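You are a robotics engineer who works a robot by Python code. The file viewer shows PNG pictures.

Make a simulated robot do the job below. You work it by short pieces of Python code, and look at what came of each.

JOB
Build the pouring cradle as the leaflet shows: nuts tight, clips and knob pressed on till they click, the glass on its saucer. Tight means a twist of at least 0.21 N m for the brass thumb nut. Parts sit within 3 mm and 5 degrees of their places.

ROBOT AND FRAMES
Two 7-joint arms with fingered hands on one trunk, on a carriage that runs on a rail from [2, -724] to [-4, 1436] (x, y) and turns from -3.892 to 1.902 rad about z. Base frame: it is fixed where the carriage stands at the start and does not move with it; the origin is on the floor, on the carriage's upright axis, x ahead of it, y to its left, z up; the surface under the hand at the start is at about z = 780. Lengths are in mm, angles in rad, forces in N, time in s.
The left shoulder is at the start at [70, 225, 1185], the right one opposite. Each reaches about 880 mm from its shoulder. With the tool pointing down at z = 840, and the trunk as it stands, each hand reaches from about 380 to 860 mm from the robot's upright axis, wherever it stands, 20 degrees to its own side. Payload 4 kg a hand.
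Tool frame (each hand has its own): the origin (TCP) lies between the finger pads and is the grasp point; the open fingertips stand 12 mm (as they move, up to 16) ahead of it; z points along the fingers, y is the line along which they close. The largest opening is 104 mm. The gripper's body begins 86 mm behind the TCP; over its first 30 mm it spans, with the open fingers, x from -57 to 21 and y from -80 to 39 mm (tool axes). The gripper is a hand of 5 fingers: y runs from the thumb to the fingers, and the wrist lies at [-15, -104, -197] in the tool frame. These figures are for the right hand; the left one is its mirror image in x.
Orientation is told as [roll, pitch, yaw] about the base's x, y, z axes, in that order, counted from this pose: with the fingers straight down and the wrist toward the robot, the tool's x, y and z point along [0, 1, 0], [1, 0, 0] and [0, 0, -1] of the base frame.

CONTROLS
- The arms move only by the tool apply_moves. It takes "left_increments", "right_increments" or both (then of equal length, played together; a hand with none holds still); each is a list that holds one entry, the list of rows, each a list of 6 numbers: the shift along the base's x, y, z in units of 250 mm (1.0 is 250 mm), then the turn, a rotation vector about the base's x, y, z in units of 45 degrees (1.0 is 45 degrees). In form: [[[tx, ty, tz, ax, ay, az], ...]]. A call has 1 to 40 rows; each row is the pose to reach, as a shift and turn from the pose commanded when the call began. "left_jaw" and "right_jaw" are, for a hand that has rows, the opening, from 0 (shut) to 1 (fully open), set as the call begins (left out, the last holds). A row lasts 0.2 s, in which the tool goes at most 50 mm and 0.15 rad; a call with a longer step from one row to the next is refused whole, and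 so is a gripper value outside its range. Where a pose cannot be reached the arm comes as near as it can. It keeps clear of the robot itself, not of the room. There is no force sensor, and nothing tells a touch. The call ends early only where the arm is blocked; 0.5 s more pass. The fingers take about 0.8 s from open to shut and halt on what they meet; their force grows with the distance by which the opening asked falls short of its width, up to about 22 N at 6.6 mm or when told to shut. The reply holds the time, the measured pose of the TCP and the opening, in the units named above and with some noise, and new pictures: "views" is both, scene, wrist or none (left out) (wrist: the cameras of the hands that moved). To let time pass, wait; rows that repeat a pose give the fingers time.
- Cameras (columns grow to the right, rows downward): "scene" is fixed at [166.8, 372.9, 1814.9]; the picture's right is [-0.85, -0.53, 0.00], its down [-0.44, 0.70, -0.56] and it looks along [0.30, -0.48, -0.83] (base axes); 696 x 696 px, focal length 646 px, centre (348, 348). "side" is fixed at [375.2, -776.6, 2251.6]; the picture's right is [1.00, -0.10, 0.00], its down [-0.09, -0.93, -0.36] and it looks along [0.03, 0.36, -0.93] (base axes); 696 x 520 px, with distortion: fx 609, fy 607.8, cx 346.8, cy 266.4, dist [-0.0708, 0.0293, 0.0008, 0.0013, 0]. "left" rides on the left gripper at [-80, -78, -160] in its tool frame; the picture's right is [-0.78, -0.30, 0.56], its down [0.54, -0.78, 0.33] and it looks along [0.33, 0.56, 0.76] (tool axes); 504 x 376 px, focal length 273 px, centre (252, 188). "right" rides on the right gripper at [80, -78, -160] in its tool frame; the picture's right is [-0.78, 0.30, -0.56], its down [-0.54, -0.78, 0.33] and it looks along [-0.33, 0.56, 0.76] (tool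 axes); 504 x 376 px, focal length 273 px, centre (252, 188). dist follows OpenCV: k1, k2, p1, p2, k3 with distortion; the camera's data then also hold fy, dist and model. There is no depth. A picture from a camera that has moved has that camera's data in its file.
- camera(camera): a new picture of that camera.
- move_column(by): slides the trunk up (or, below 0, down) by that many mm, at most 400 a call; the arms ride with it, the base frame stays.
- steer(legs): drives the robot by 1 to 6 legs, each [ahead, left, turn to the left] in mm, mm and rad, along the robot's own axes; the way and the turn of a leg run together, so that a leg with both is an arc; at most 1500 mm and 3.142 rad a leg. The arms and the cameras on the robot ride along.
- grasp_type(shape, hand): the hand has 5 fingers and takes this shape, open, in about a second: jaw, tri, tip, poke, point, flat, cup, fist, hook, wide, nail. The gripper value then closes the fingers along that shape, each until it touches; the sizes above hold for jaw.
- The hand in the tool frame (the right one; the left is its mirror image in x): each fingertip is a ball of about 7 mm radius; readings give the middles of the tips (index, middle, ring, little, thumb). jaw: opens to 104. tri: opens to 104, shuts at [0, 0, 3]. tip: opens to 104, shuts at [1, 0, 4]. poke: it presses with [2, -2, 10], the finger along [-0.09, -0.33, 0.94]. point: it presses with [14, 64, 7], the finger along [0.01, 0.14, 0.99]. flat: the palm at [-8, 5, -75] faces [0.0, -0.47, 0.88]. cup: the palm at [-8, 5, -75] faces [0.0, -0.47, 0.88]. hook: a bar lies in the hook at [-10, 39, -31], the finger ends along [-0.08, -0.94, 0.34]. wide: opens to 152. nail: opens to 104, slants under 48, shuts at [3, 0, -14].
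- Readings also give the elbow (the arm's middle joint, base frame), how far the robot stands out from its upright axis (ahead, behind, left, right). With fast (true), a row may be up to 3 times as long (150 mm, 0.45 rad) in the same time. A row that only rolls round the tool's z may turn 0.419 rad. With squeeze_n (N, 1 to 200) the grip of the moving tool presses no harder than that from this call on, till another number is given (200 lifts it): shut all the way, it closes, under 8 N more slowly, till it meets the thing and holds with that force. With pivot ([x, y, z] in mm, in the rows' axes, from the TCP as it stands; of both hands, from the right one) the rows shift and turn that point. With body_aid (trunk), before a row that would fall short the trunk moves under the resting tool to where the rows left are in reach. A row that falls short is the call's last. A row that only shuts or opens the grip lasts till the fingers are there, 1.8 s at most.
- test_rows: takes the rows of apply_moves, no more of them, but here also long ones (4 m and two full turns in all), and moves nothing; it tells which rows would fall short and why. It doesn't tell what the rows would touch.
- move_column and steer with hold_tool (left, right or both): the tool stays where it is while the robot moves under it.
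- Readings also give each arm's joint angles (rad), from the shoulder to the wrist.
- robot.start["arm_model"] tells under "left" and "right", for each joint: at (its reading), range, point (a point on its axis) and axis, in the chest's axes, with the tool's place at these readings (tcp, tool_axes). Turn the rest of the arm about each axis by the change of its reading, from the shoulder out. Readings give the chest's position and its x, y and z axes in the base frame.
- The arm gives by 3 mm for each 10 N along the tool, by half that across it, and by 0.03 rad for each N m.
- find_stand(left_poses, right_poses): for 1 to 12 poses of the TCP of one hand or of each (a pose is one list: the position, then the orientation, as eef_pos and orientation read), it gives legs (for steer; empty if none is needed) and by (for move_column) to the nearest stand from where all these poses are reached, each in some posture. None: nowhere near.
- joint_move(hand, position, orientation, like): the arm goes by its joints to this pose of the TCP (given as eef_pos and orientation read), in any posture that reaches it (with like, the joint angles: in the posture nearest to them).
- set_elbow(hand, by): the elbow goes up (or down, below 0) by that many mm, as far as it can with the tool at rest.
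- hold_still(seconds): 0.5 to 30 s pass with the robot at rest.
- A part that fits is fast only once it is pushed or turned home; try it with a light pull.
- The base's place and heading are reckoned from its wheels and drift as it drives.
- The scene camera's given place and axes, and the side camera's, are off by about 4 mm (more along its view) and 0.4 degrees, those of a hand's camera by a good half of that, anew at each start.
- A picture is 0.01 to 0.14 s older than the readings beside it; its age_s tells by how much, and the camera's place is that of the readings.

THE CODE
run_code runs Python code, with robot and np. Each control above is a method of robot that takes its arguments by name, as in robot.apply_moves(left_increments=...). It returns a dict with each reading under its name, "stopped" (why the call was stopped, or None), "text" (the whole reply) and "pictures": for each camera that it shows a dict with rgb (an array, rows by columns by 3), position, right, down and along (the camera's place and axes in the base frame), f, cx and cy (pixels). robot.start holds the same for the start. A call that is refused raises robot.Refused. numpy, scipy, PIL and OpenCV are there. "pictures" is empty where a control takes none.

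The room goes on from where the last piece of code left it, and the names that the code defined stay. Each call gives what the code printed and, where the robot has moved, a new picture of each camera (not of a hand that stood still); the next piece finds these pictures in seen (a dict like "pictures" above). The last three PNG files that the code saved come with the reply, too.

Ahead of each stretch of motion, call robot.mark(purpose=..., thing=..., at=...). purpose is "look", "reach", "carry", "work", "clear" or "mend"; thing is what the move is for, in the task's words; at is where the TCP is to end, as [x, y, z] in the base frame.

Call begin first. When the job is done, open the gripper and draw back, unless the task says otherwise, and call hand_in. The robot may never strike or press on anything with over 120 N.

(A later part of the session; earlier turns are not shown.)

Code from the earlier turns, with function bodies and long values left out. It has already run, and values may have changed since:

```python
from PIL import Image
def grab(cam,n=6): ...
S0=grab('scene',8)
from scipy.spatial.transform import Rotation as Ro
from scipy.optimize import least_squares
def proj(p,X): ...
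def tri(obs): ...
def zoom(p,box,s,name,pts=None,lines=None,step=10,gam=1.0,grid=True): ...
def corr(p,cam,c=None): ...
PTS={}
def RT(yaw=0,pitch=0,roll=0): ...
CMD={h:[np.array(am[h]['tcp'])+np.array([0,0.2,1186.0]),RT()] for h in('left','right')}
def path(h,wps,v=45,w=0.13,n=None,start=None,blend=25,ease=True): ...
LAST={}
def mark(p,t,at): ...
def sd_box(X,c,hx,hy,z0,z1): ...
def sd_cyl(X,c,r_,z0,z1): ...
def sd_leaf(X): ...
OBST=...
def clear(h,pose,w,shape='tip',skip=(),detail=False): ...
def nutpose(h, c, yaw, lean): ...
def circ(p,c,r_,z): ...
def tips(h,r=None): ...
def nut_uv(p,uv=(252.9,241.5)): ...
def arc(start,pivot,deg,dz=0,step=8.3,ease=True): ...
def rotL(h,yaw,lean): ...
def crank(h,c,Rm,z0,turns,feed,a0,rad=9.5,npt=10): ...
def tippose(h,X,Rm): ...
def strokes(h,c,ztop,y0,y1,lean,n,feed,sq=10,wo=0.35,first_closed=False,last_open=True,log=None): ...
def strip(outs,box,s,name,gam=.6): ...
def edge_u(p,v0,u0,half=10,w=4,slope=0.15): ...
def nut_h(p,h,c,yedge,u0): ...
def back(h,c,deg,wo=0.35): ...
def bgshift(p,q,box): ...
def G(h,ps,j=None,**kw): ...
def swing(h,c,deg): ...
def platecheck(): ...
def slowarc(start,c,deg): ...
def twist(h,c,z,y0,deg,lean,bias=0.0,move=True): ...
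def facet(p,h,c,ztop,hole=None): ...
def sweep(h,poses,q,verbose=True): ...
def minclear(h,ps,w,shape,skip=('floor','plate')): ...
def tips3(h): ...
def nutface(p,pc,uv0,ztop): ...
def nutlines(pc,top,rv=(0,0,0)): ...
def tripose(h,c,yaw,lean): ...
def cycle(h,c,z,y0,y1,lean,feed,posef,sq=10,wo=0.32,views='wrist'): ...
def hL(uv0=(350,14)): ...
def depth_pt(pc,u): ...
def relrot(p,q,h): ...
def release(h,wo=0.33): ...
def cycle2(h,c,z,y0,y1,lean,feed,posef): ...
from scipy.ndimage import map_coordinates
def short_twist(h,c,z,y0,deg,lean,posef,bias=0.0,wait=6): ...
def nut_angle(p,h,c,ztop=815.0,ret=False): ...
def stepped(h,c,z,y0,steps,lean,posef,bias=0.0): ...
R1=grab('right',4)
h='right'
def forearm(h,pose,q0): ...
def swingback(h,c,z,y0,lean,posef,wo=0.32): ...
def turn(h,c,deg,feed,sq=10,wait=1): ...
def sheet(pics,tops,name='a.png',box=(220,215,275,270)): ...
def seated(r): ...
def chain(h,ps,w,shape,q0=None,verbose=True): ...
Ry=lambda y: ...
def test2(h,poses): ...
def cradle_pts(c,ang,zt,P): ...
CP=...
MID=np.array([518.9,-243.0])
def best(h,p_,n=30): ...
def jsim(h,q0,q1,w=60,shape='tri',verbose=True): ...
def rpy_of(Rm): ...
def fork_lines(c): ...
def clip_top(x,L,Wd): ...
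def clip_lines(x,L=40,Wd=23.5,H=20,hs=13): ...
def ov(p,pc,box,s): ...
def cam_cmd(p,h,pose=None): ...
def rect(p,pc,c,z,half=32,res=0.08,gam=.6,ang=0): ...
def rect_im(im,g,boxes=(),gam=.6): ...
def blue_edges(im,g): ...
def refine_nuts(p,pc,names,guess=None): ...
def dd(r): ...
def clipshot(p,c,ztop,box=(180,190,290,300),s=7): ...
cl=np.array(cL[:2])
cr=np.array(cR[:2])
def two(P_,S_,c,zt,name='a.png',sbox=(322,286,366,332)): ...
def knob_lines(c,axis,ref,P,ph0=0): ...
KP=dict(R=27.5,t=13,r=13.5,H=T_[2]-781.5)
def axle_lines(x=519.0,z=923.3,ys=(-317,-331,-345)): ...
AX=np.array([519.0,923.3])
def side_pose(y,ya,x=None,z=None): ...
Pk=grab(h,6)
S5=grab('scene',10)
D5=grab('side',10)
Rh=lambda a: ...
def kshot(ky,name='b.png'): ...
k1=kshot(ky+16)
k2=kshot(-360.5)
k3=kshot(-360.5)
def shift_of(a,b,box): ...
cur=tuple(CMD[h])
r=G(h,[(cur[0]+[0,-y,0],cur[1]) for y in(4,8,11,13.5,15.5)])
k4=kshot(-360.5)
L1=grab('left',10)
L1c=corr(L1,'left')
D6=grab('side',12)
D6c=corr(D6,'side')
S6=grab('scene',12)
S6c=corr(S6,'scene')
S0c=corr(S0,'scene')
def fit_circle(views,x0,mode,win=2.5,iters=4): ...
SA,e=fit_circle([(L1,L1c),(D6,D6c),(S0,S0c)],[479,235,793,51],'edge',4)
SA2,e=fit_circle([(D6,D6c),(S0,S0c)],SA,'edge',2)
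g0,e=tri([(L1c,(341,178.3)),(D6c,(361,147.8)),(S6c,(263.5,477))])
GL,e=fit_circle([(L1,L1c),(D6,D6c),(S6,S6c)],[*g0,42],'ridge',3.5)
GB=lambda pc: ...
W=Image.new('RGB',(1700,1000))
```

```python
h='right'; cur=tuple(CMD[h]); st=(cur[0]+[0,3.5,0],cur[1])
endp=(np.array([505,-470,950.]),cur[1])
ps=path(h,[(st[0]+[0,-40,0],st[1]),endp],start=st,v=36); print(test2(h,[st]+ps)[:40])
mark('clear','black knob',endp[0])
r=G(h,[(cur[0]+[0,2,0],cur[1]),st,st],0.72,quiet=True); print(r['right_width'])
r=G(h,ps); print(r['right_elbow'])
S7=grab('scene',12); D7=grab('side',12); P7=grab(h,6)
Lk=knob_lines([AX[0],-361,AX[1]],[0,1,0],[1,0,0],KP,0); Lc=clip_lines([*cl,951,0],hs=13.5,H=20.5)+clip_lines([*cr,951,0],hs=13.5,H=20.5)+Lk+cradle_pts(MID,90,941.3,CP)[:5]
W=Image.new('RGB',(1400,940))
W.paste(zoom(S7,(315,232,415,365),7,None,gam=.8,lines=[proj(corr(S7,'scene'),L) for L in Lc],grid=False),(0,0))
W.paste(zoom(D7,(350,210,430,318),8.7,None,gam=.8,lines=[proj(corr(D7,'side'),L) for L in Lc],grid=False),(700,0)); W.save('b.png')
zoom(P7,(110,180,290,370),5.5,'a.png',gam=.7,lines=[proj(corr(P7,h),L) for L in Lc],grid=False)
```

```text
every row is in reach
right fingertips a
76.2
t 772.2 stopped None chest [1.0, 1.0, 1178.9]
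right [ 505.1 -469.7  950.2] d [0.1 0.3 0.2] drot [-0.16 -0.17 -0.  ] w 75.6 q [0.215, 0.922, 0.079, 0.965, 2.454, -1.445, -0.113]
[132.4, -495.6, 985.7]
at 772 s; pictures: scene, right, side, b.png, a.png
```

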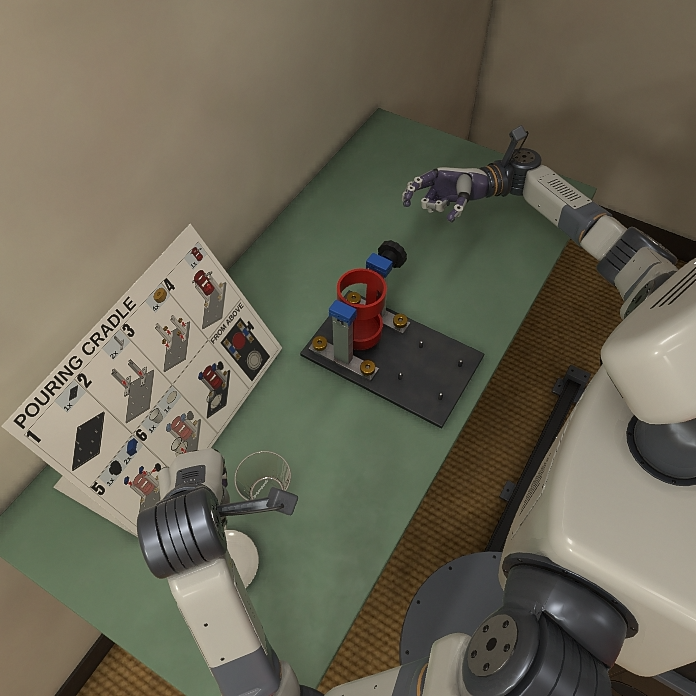

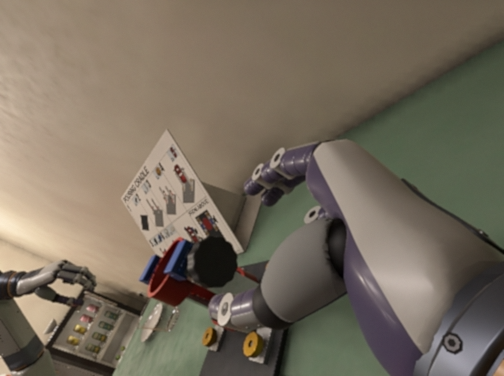

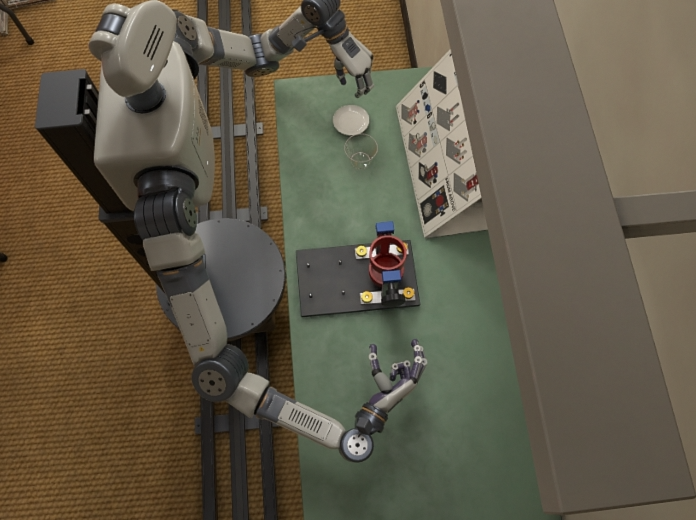

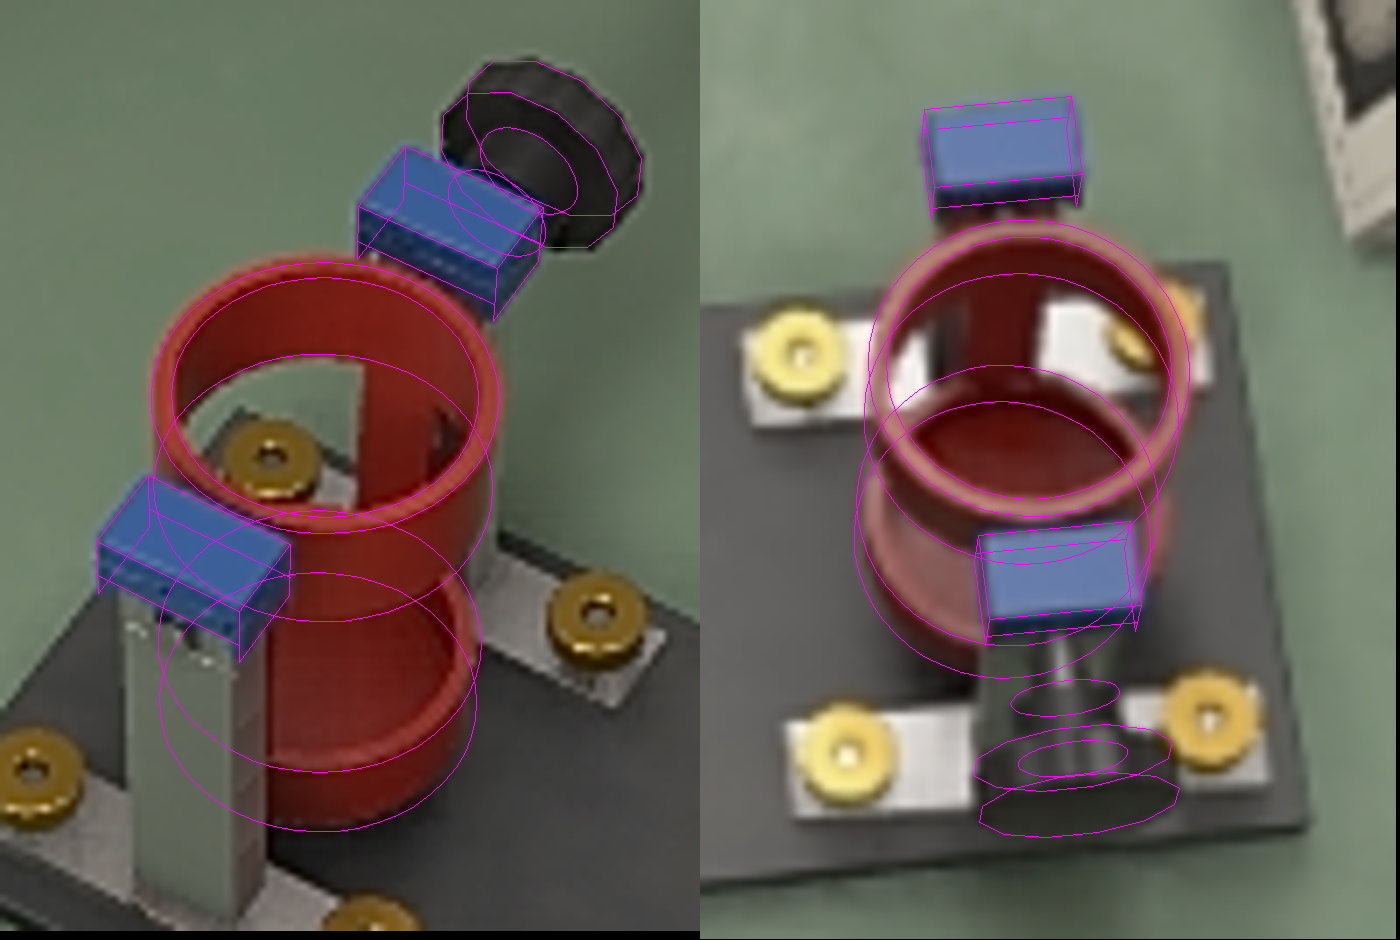

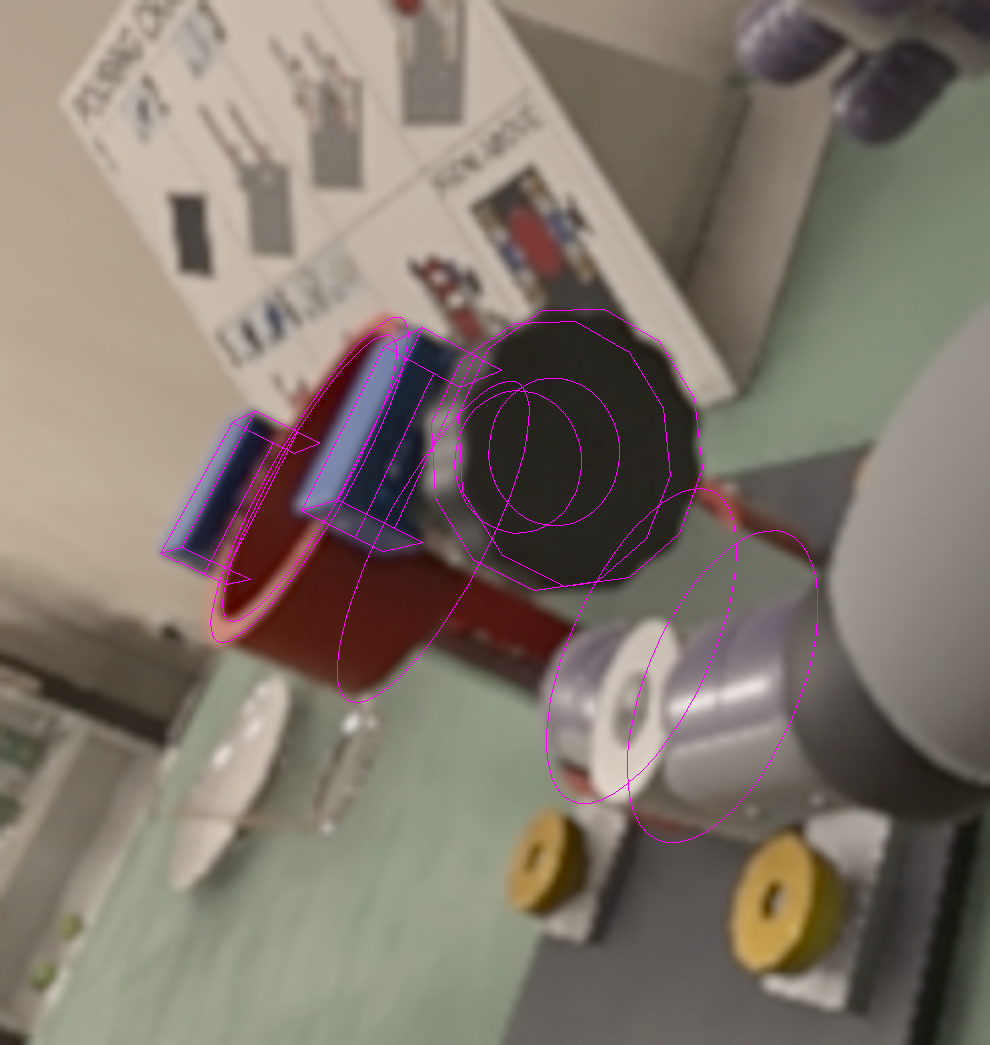

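```python
S8=grab('scene',12); D8=grab('side',12)
def cr_lines(tilt,dy=0,dx=0,dz=0):
    Q=Ro.from_euler('y',tilt,degrees=True).as_matrix(); o=np.array([*MID,923.3])
    return [(L-o)@Q.T+o+[dx,dy,dz] for L in cradle_pts(MID,90,941.3,CP)[:5]]
def redness(p): f=p['f32']; return (f[...,0]-0.5*(f[...,1]+f[...,2]))/(f.sum(2)+20)
def tilt_of(D_,S_):
    out=[]
    Dc_=corr(D_,'side'); Rr=redness(D_)
    # left and right silhouette of the top ring and of the lower cup in the side picture
    for z,y in((941.3,-243),(825,-250),(825,-262)):
        xs=np.arange(455,585,.25); uv=proj(Dc_,np.c_[xs,0*xs+y,0*xs+z]); pr=map_coordinates(Rr,[uv[:,1]-.5,uv[:,0]-.5],order=3)
        on=np.where(pr>0.05)[0]; out.append((z,y,xs[on[0]],xs[on[-1]]))
    return out
for nm,D_,S_ in(('before knob',D5,S5),('after',D7,S7),('now',D8,S8)): print(nm,tilt_of(D_,S_))
W=Image.new('RGB',(1600,1000))
for i,(S_,D_,tl) in enumerate(((S5,D5,0),(S8,D8,-2.2))):
    W.paste(zoom(S_,(345,295,395,355),8.3,None,gam=.7,lines=[proj(corr(S_,'scene'),L) for L in cr_lines(tl,-0.8*i)],grid=False),(0,500*i))
    W.paste(zoom(D_,(360,230,415,292),8,None,gam=.7,lines=[proj(corr(D_,'side'),L) for L in cr_lines(tl,-0.8*i)],grid=False),(430,500*i))
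    W.paste(zoom(D_,(360,230,415,292),8,None,gam=.7,grid=False),(880,500*i))
W.save('a.png')
```

```text
before knob [(941.3, -243, np.float64(455.0), np.float64(565.0)), (825, -250, np.float64(473.5), np.float64(565.75)), (825, -262, np.float64(475.25), np.float64(508.75))]
after [(941.3, -243, np.float64(455.0), np.float64(565.0)), (825, -250, np.float64(476.0), np.float64(568.5)), (825, -262, np.float64(478.25), np.float64(564.25))]
now [(941.3, -243, np.float64(455.0), np.float64(565.0)), (825, -250, np.float64(476.0), np.float64(568.5)), (825, -262, np.float64(478.25), np.float64(564.25))]
at 772 s; pictures: a.png
```

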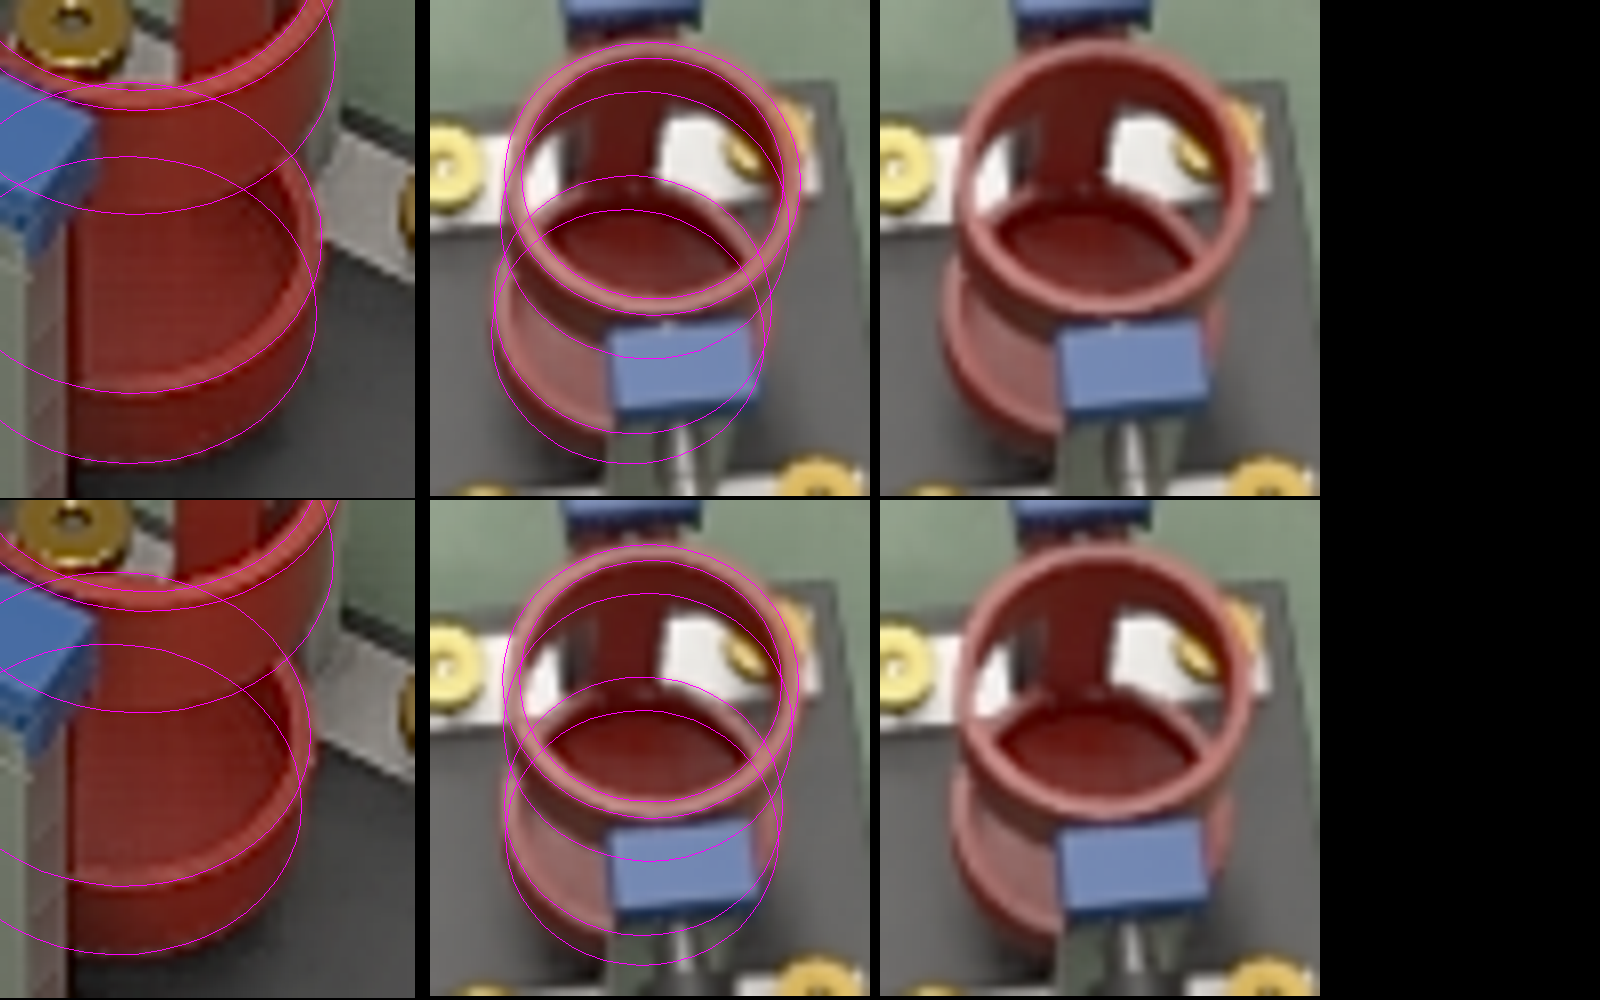

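```python
for nm,k_ in(('k1',k1),('k2',k2),('k3',k3),('k4',k4)): print(nm,tilt_of(k_[2],k_[1])[1])
h='left'; print(LAST['left_joint angles'],LAST['left_eef_pos'],LAST['chest position'],CMD['left'][0])
PEG=np.array([PTS[k][:2] for k in('pFL','pFR','pNL','pNR')]); SC=PEG.mean(0); print(SC,np.linalg.norm(PEG-SC,axis=1))
OBST['glass']=lambda X: np.maximum(np.hypot(X[:,0]-GL[0],X[:,1]-GL[1])-(28+16.5*np.clip((X[:,2]-781.5)/69,0,1)),X[:,2]-851)
def lpose(c,yaw,off=(5,0,3.0)): Rm=RT(yaw); return np.array(c,float)-Rm@np.array(off),Rm
for yp in(-48,-55):
  for yq in(-100,):
    pk=lpose([SA[0],SA[1],790],yp); pl=lpose([*SC,790+11.2],yq)
    w=[(pk[0]+[0,0,50],pk[1]),pk,(pk[0]+[0,0,40],pk[1]),(np.array([400,150,900.]),RT(-62)),(np.array([370,-100,880.]),RT(-90)),(pl[0]+[0,0,40],pl[1]),pl]
    print(yp,yq,test2(h,w).split('\n')[0],clear(h,pk,124,'jaw',detail=True),clear(h,pl,116,'jaw',detail=True))
q_=chain(h,path(h,w,v=80,w=.25),110,'jaw')
```

```text
k1 (825, -250, np.float64(472.0), np.float64(565.25))
k2 (825, -250, np.float64(474.25), np.float64(566.5))
k3 (825, -250, np.float64(474.25), np.float64(567.0))
k4 (825, -250, np.float64(476.25), np.float64(568.75))
[0.531, 0.457, -0.079, 2.152, -2.173, 1.899, 3.005] [477.4, 199.9, 983.9] [1.0, 1.0, 1178.9] [478. 200. 985.]
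[ 368.77 -243.06] [57.97 57.89 57.97 58.  ]
-48 -100 every row is in reach {'postL': np.float64(338.2), 'postR': np.float64(462.3), 'leaf': np.float64(61.2), 'glass': np.float64(31.2), 'floor': np.float64(1.0), 'plate': np.float64(318.6), 'pFL': np.float64(377.5), 'pFR': np.float64(456.8), 'pNL': np.float64(407.6), 'pNR': np.float64(482.2), 'wall': np.float64(287.0), 'cradle': np.float64(365.5)} {'postL': np.float64(77.6), 'postR': np.float64(88.0), 'leaf': np.float64(255.4), 'glass': np.float64(171.7), 'floor': np.float64(12.2), 'plate': np.float64(1.0), 'pFL': np.float64(28.7), 'pFR': np.float64(24.2), 'pNL': np.float64(40.0), 'pNR': np.float64(14.6), 'wall': np.float64(406.3), 'cradle': np.float64(54.5)}
-55 -100 every row is in reach {'postL': np.float64(334.1), 'postR': np.float64(458.2), 'leaf': np.float64(65.0), 'glass': np.float64(27.4), 'floor': np.float64(1.0), 'plate': np.float64(314.4), 'pFL': np.float64(371.7), 'pFR': np.float64(451.3), 'pNL': np.float64(400.7), 'pNR': np.float64(475.7), 'wall': np.float64(290.8), 'cradle': np.float64(361.5)} {'postL': np.float64(77.6), 'postR': np.float64(88.0), 'leaf': np.float64(255.4), 'glass': np.float64(171.7), 'floor': np.float64(12.2), 'plate': np.float64(1.0), 'pFL': np.float64(28.7), 'pFR': np.float64(24.2), 'pNL': np.float64(40.0), 'pNR': np.float64(14.6), 'wall': np.float64(406.3), 'cradle': np.float64(54.5)}
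[478. 204. 967.] -46 105.3 glass | e 0.0 [224. 376. 923.] 222.4 [ 0.46  0.47 -0.07  2.14 -2.18  1.84  2.94]
[477. 215. 913.] -50 51.3 glass | e 0.0 [186. 382. 907.] 211.5 [ 0.33  0.48 -0.05  2.08 -2.18  1.72  2.77]
[477. 228. 841.] -55 19.5 glass | e 0.0 [148. 384. 895.] 187.1 [ 0.2   0.49 -0.05  1.97 -2.18  1.56  2.55]
[476. 228. 817.] -55 22.9 glass | e 0.0 [138. 381. 891.] 185.4 [ 0.16  0.48 -0.05  1.93 -2.19  1.51  2.5 ]
[442. 194. 863.] -58 1.5 glass | e 0.0 [143. 379. 891.] 191.6 [ 0.18  0.47 -0.08  2.12 -2.17  1.63  2.63]
[403. 146. 896.] -63 34.7 glass | e 0.0 [154. 365. 887.] 199.5 [ 0.21  0.43 -0.17  2.28 -2.18  1.74  2.76]
[391.  76. 894.] -70 42.0 glass | e 0.0 [179. 326. 880.] 176.1 [ 0.29  0.32 -0.36  2.26 -2.26  1.76  2.77]
[382.   4. 888.] -78 72.7 glass | e 0.0 [203. 281. 877.] 155.4 [ 0.36  0.19 -0.55  2.18 -2.33  1.75  2.75]
[374. -69. 883.] -86 86.2 postL | e 0.0 [223. 232. 882.] 140.1 [ 0.42  0.06 -0.69  2.04 -2.38  1.72  2.71]
[ 368. -140.  870.] -93 53.7 pFL | e 0.0 [236. 184. 891.] 137.3 [ 0.47 -0.08 -0.81  1.85 -2.42  1.66  2.65]
[ 365. -211.  852.] -98 39.5 pNR | e 0.0 [244. 135. 907.] 151.6 [ 0.52 -0.22 -0.89  1.61 -2.45  1.56  2.58]
[ 364. -242.  822.] -100 17.3 pNR | e 0.0 [241. 117. 912.] 134.3 [ 0.52 -0.28 -0.93  1.46 -2.46  1.46  2.5 ]
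[ 364. -242.  804.] -100 13.1 pNR | e 0.0 [237. 120. 908.] 125.0 [ 0.5  -0.27 -0.94  1.43 -2.46  1.42  2.48]
at 772 s; pictures: scene, side
```

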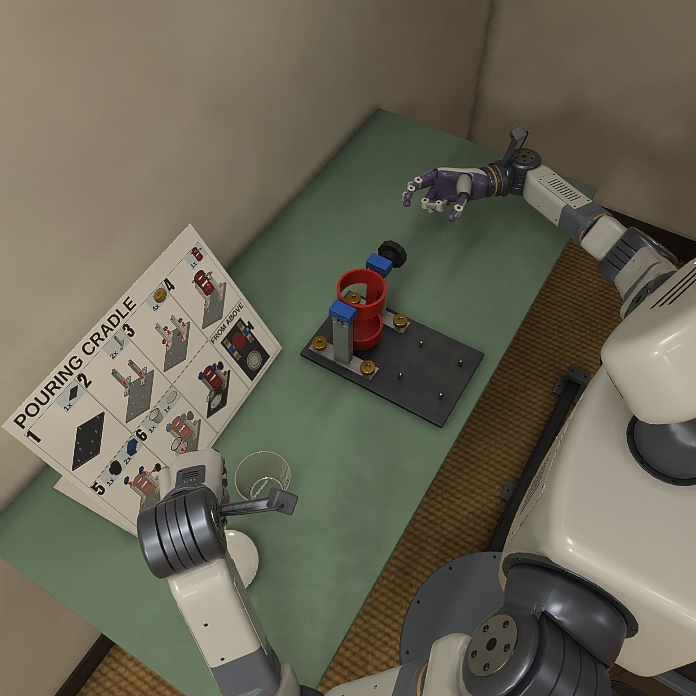

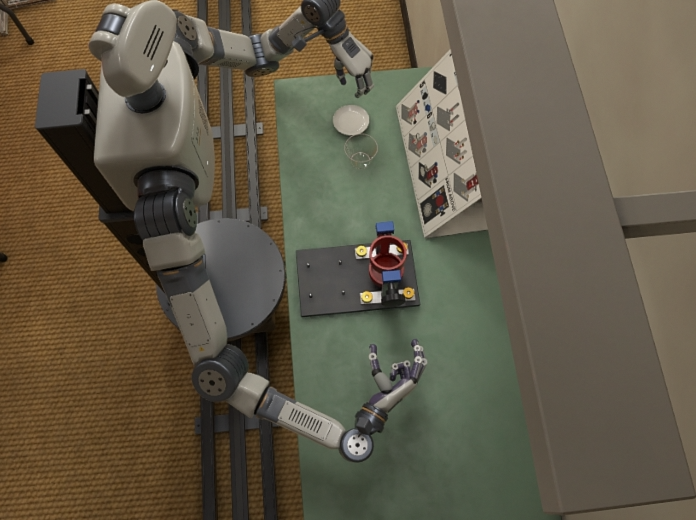

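```python
pk=lpose([SA[0],SA[1],790],-48)
mark('reach','saucer',pk[0])
r=robot.grasp_type(shape='wide',hand='left'); print(r['left_width'],r['left_fingertips'])
r=G(h,path(h,[(pk[0]+[0,0,95],pk[1]),(pk[0]+[0,0,45],pk[1])],v=36),0.81); print(r['left_fingertips'])
Lh=grab(h,8); Lhc=corr(Lh,h)
s_,e=fit_circle([(Lh,Lhc)],SA,'edge',3); print(s_,e)
zoom(Lh,(150,90,400,376),3.5,'a.png',gam=.8,lines=[circ(Lhc,SA,SA[3],SA[2]),circ(Lhc,GL,GL[3],GL[2])],grid=False)
print((CMD[h][0]-[0,0,45]+np.array(r['left_fingertips'])@CMD[h][1].T-[SA[0],SA[1],781.5]).round(1))
```

```text
145.7 [[-6.5, 79.4, -11.9], [10.9, 77.8, -10.0], [29.4, 75.6, -13.3], [45.2, 69.5, -30.2], [2.7, -81.7, -12.4]]
t 775.1 stopped None chest [1.0, 1.0, 1178.9]
left [477.  229.1 836.9] d [-0.03  0.26 -1.1 ] drot [-0.12  0.13  0.04] w 122.7 q [0.175, 0.48, -0.04, 2.007, -2.243, 1.545, 2.66]
[[-6.4, 67.1, -2.4], [11.1, 68.7, -2.2], [26.5, 69.5, -6.0], [42.5, 66.4, -25.9], [-0.6, -68.9, -3.2]]
[880.69 226.83  78.64 233.42] 0.1862286572749231
[[ 36.4 -57.5  13.9]
 [ 50.5 -47.   13.7]
 [ 62.5 -37.3  17.5]
 [ 72.3 -24.3  37.4]
 [-50.3  47.5  14.7]]
at 775 s; pictures: scene, left, side, a.png
```

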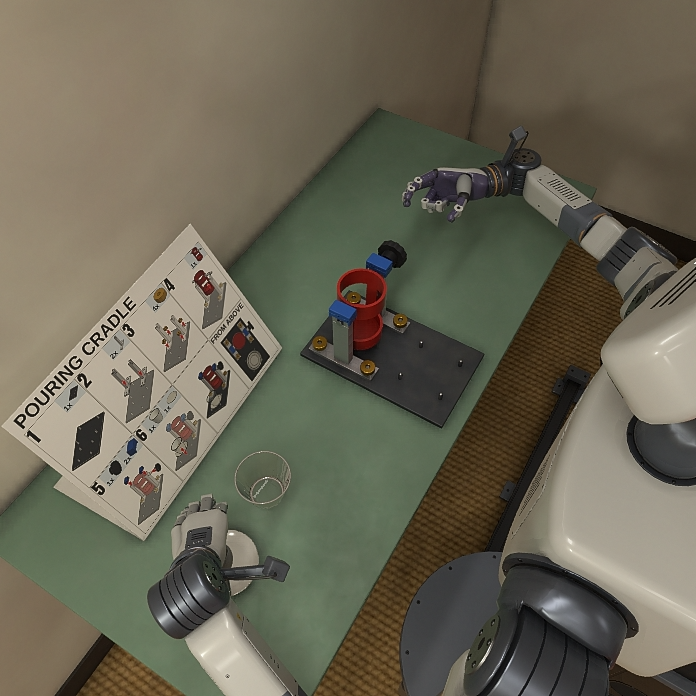

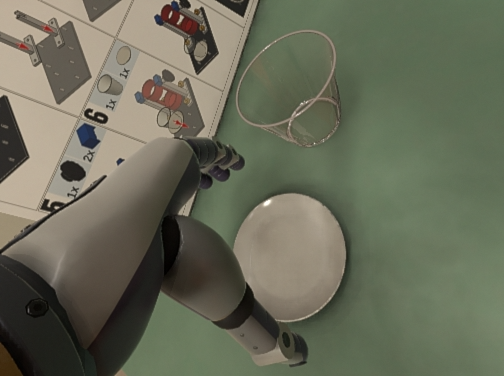

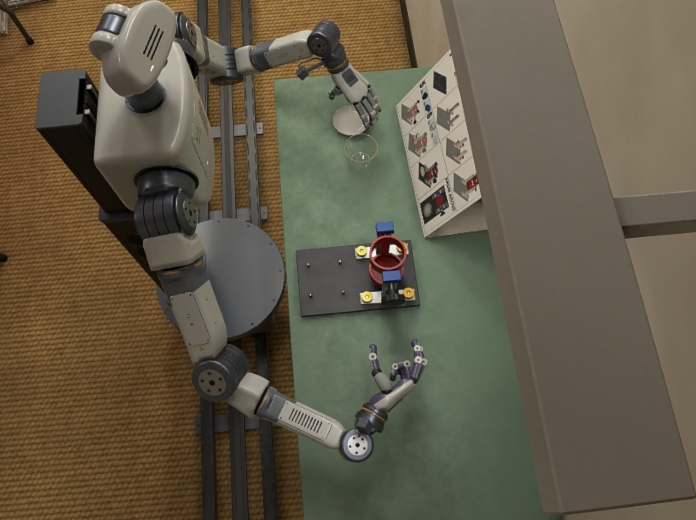

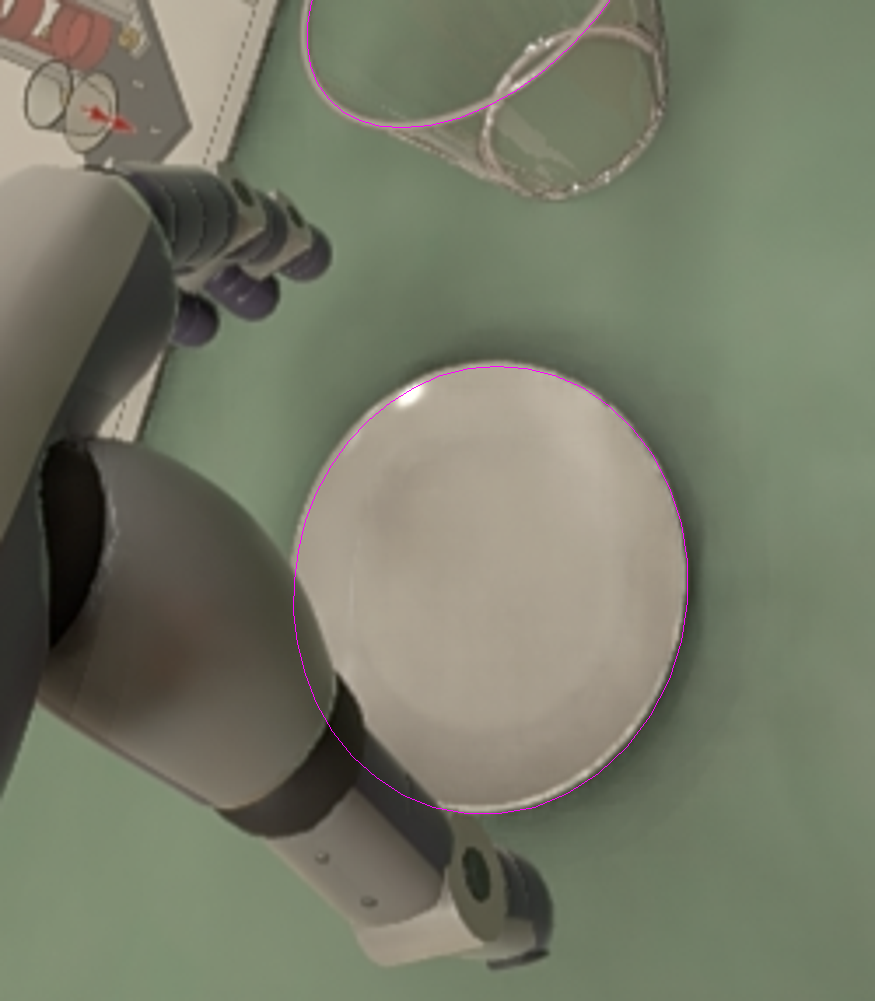

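```python
pk=lpose([SA[0]+0.2,SA[1]-0.4,790.2],-48)
r=G(h,path(h,[(pk[0]+[0,0,20],pk[1]),pk],v=16))
r=G(h,[pk]*5,0.0,squeeze_n=14); print(r['left_fingertips'])
La=grab(h,6); Lac=corr(La,h)
if 92<r['left_width']<108:
    pl=lpose([*SC,790.2+11.2],-100)
    mark('carry','saucer',pl[0])
    r=G(h,[(pk[0]+[0,0,k],pk[1]) for k in(2,6,13,24,36,42)]); print(r['left_fingertips'])
Lb=grab(h,6)
W=Image.new('RGB',(1500,900))
for i,p in enumerate((La,Lb)): W.paste(zoom(p,(170,140,370,376),3.7,None,gam=.8,lines=[circ(Lac,SA,SA[3],SA[2])],grid=False),(750*i,0))
W.save('a.png')
```

```text
t 776.5 stopped None chest [1.0, 1.0, 1178.9]
left [477.  227.1 793.8] d [-0.23 -1.34  0.6 ] drot [-0.23  0.17  0.16] w 122.7 q [0.113, 0.457, -0.058, 1.936, -2.278, 1.44, 2.587]
t 778.9 stopped None chest [0.8, 0.8, 1178.9]
left [478.1 227.8 792.8] d [ 0.87 -0.64 -0.4 ] drot [0.01 0.24 0.1 ] w 91.7 q [0.117, 0.457, -0.059, 1.937, -2.279, 1.445, 2.59]
[[-6.2, 52.9, 3.6], [10.6, 51.4, 4.2], [27.8, 48.9, 0.3], [43.4, 46.7, -14.0], [-0.5, -58.8, 2.0]]
at 779 s; pictures: scene, left, side, a.png
```

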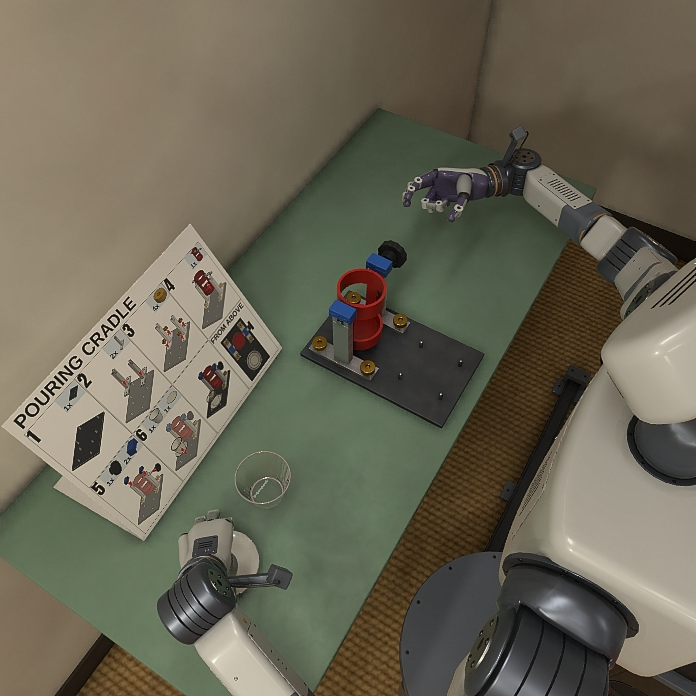

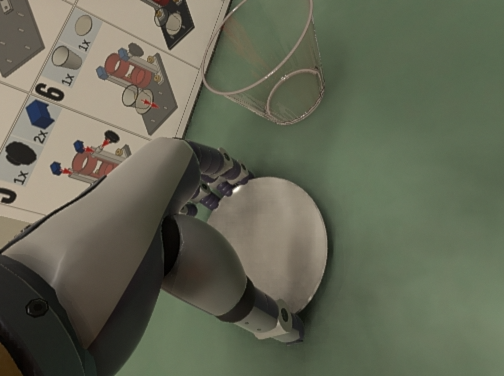

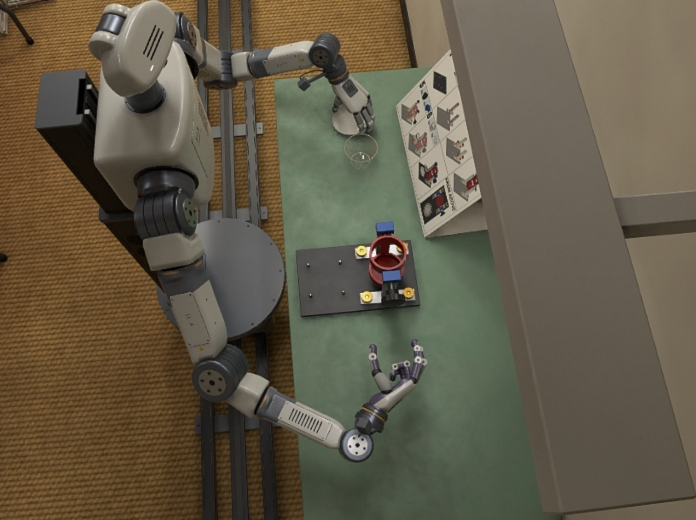

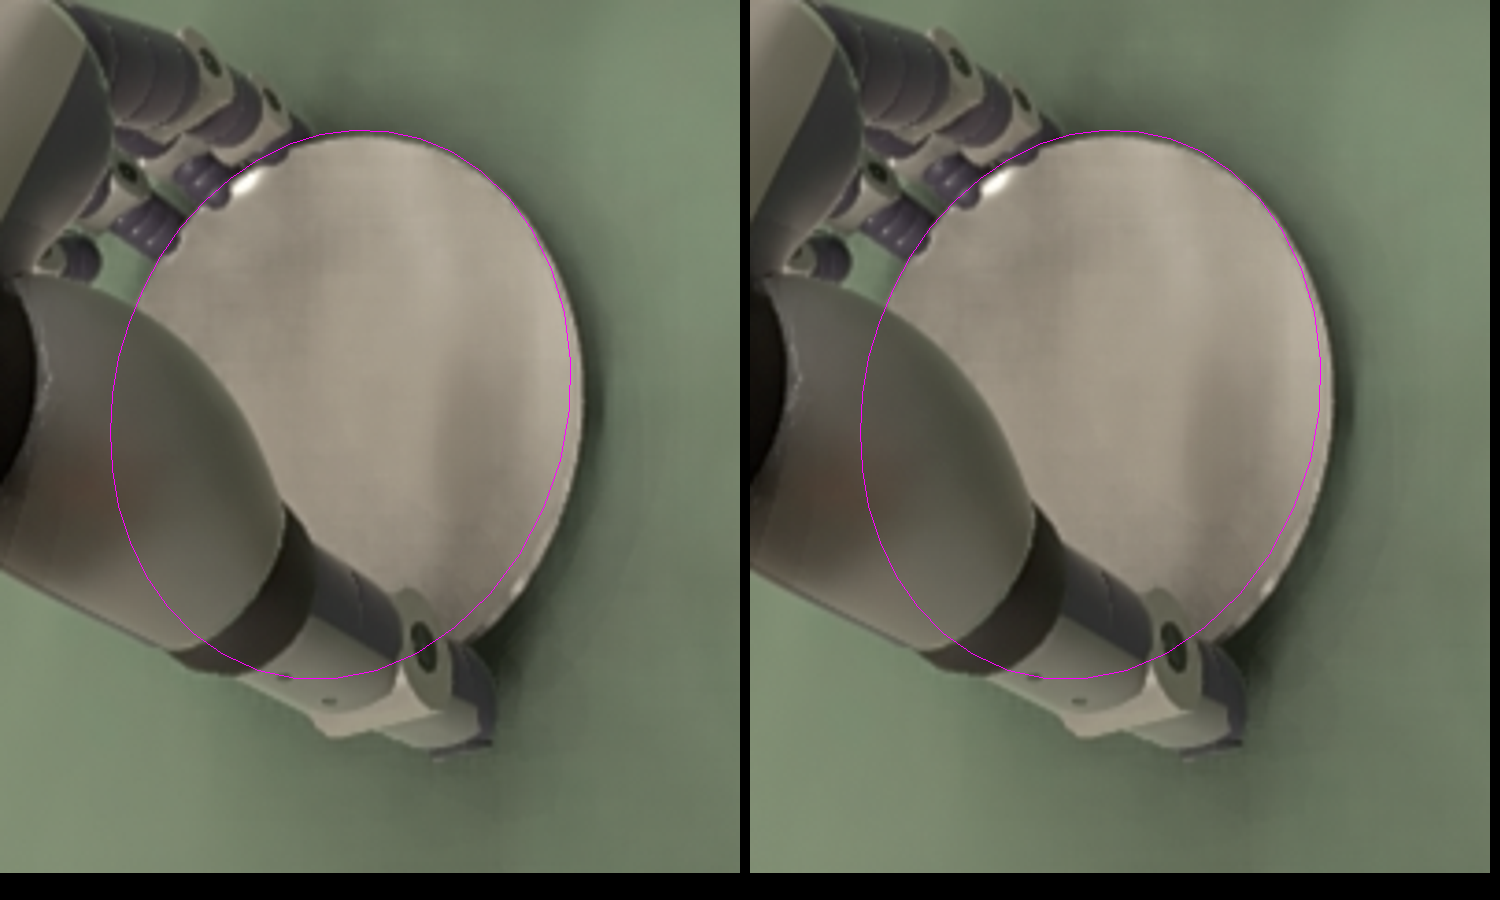

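```python
pl=lpose([*SC,790.2+11.2],-100)
mark('carry','saucer',pl[0])
r=G(h,[(pk[0]+[0,0,k],pk[1]) for k in(2,5,11,20,30,35)]); print(r['left_fingertips'])
Lb=grab(h,6); Lbc=corr(Lb,h); Sb=grab('scene',8); Db=grab('side',8)
def fit_rim(views,x0,R_=52.0,win=3,keep=None,iters=4,tilt=False):
    x=np.r_[x0,0,0].astype(float); t=np.linspace(0,2*np.pi,120,endpoint=False)
    def C(x): return x[:3]+np.c_[R_*np.cos(t),R_*np.sin(t),0*t]@Ro.from_rotvec(np.radians([x[3],x[4],0])).as_matrix().T
    for it in range(iters):
        obs=[]
        for p,pc in views:
            uv=proj(pc,C(x)); tg=np.roll(uv,-1,0)-np.roll(uv,1,0); n=np.c_[tg[:,1],-tg[:,0]]; n/=np.linalg.norm(n,axis=1)[:,None]; n*=np.sign(((uv-uv.mean(0))*n).sum(1))[:,None]
            w_=win*(2 if pc['f']<400 else .7); s=np.arange(-w_,w_+.01,.1); ch=p['f32'][...,0]
            pr=map_coordinates(ch,[uv[:,1:2]+n[:,1:2]*s-.5,uv[:,0:1]+n[:,0:1]*s-.5],order=3); g=-np.gradient(pr,axis=1); k=g.argmax(1); e=uv+n*s[k][:,None]
            ins=map_coordinates(ch,[e[:,1]-2*n[:,1]-.5,e[:,0]-2*n[:,0]-.5],order=1); out=map_coordinates(ch,[e[:,1]+2*n[:,1]-.5,e[:,0]+2*n[:,0]-.5],order=1)
            ok=(ins>95)&(ins-out>25)&(k>1)&(k<len(s)-2); obs.append((pc,e,n,ok))
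        f=lambda x:np.concatenate([((proj(pc,C(x))-e)*n).sum(1)[ok] for pc,e,n,ok in obs]+[(x[3:]/(6 if tilt else .01)),[(x[2]-x0[2])/3]])
        sol=least_squares(f,x,loss='cauchy',f_scale=.3); x=sol.x; win=max(1.2,win*.65)
    return x,[int(o[3].sum()) for o in obs],np.median(np.abs(sol.fun)).round(2),C(x)
x_,n_,e_,C_=fit_rim([(Lb,Lbc),(Sb,corr(Sb,'scene')),(Db,corr(Db,'side'))],[SA[0]-2,SA[1]+1.5,828.4],tilt=True); print(x_.round(2),n_,e_)
print('in tool frame',(CMD[h][1].T@(x_[:3]-CMD[h][0])).round(2))
W=Image.new('RGB',(1500,900))
for i,p in enumerate((La,Lb)): W.paste(zoom(p,(170,140,370,376),3.7,None,gam=.8,lines=[proj(Lbc,C_)],grid=False),(750*i,0))
W.save('a.png')
```

```text
t 780.6 stopped None chest [0.9, 1.0, 1178.9]
left [476.9 228.7 827.1] d [-0.33  0.26 -1.1 ] drot [-0.2   0.13  0.16] w 60.5 q [0.161, 0.475, -0.045, 1.995, -2.251, 1.522, 2.648]
[[-5.9, 35.7, 4.8], [11.0, 31.9, 4.2], [26.7, 33.9, 0.4], [42.7, 32.9, -11.4], [-0.3, -42.4, 2.6]]
[480.5  234.04 828.4   -0.5   -3.94] [3, 3, 6] 0.08
in tool frame [ 6.18 -1.97 -0.2 ]
at 782 s; pictures: scene, left, side, a.png
```

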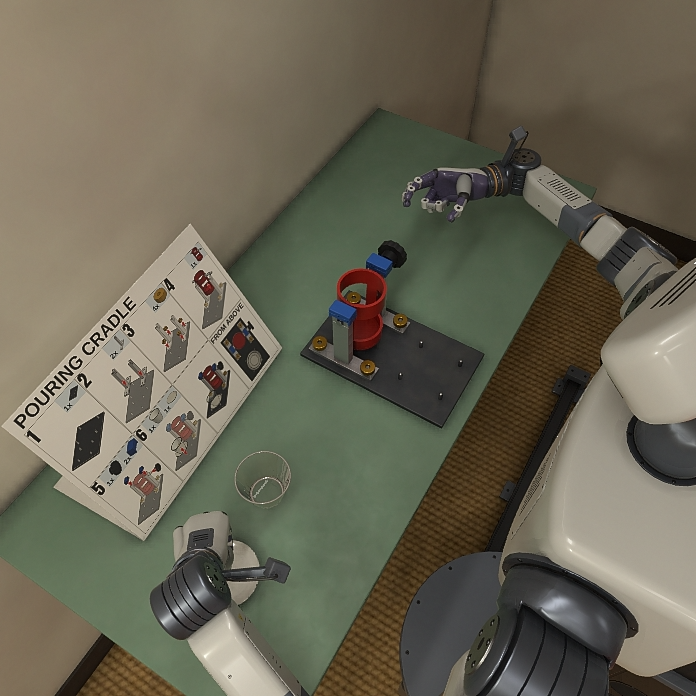

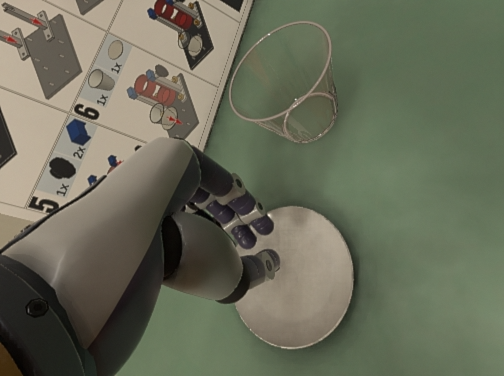

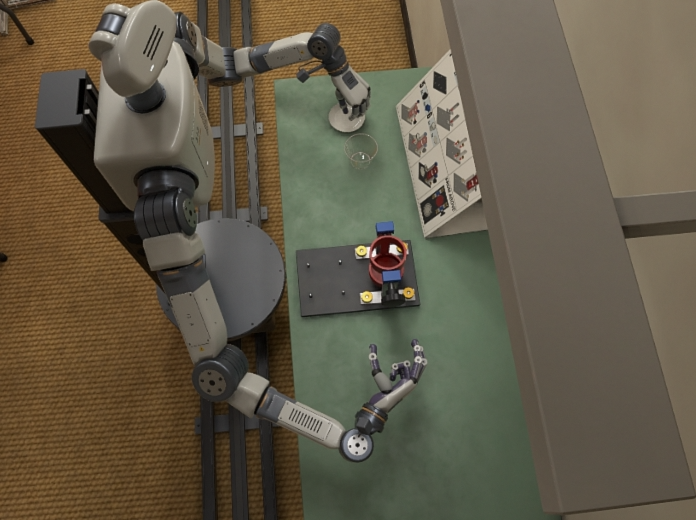

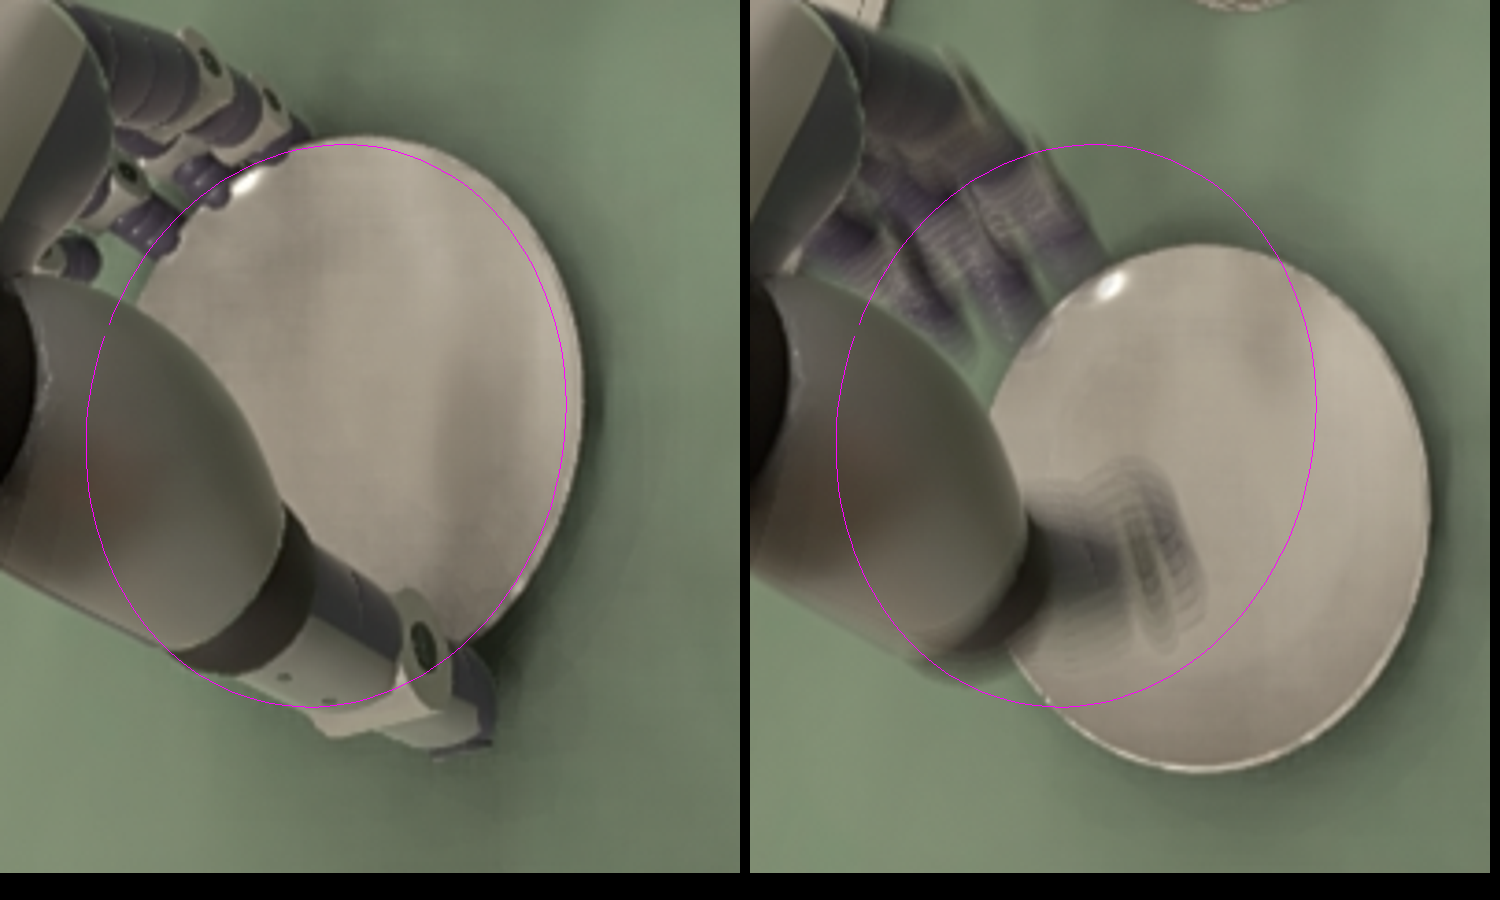

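```python
Lb=grab(h,8); Lbc=corr(Lb,h); Sb=grab('scene',8); Db=grab('side',8)
x_,n_,e_,C_=fit_rim([(Lb,Lbc),(Sb,corr(Sb,'scene')),(Db,corr(Db,'side'))],[473,238,793.4],win=4); print(x_.round(2),n_,e_)
x2,n_,e_,C2=fit_rim([(Sb,corr(Sb,'scene')),(Db,corr(Db,'side'))],x_[:3],win=2); print(x2.round(2),n_,e_)
print('shift in tool frame',(CMD[h][1].T@(x_[:3]-SA[:3])).round(1))
x1,n_,e_,C1=fit_rim([(La,Lac)],[SA[0]-2,SA[1]+1.5,793.4],win=3,tilt=True); print('when gripped',x1.round(2),n_,e_,(pk[1].T@(x1[:3]-pk[0])).round(1))
W=Image.new('RGB',(1500,900))
W.paste(zoom(Lb,(190,170,380,376),3.7,None,gam=.8,lines=[proj(Lbc,C_)],grid=False),(0,0))
W.paste(zoom(La,(180,140,280,240),7.5,None,gam=.6,grid=False),(750,0)); W.save('a.png')
zoom(La,(235,270,325,360),9,'b.png',gam=.5,grid=False)
```

```text
[468.62 242.82 793.22  -0.    -0.  ] [90, 15, 62] 0.19
[469.5  244.86 793.45  -0.    -0.  ] [42, 79] 0.06
shift in tool frame [ -1.9 -16.    0.2]
when gripped [477.51 234.48 795.73  -0.31  -0.7 ] [69] 0.1 [ 4.2 -4.3 -2.5]
at 782 s; pictures: a.png, b.png
```

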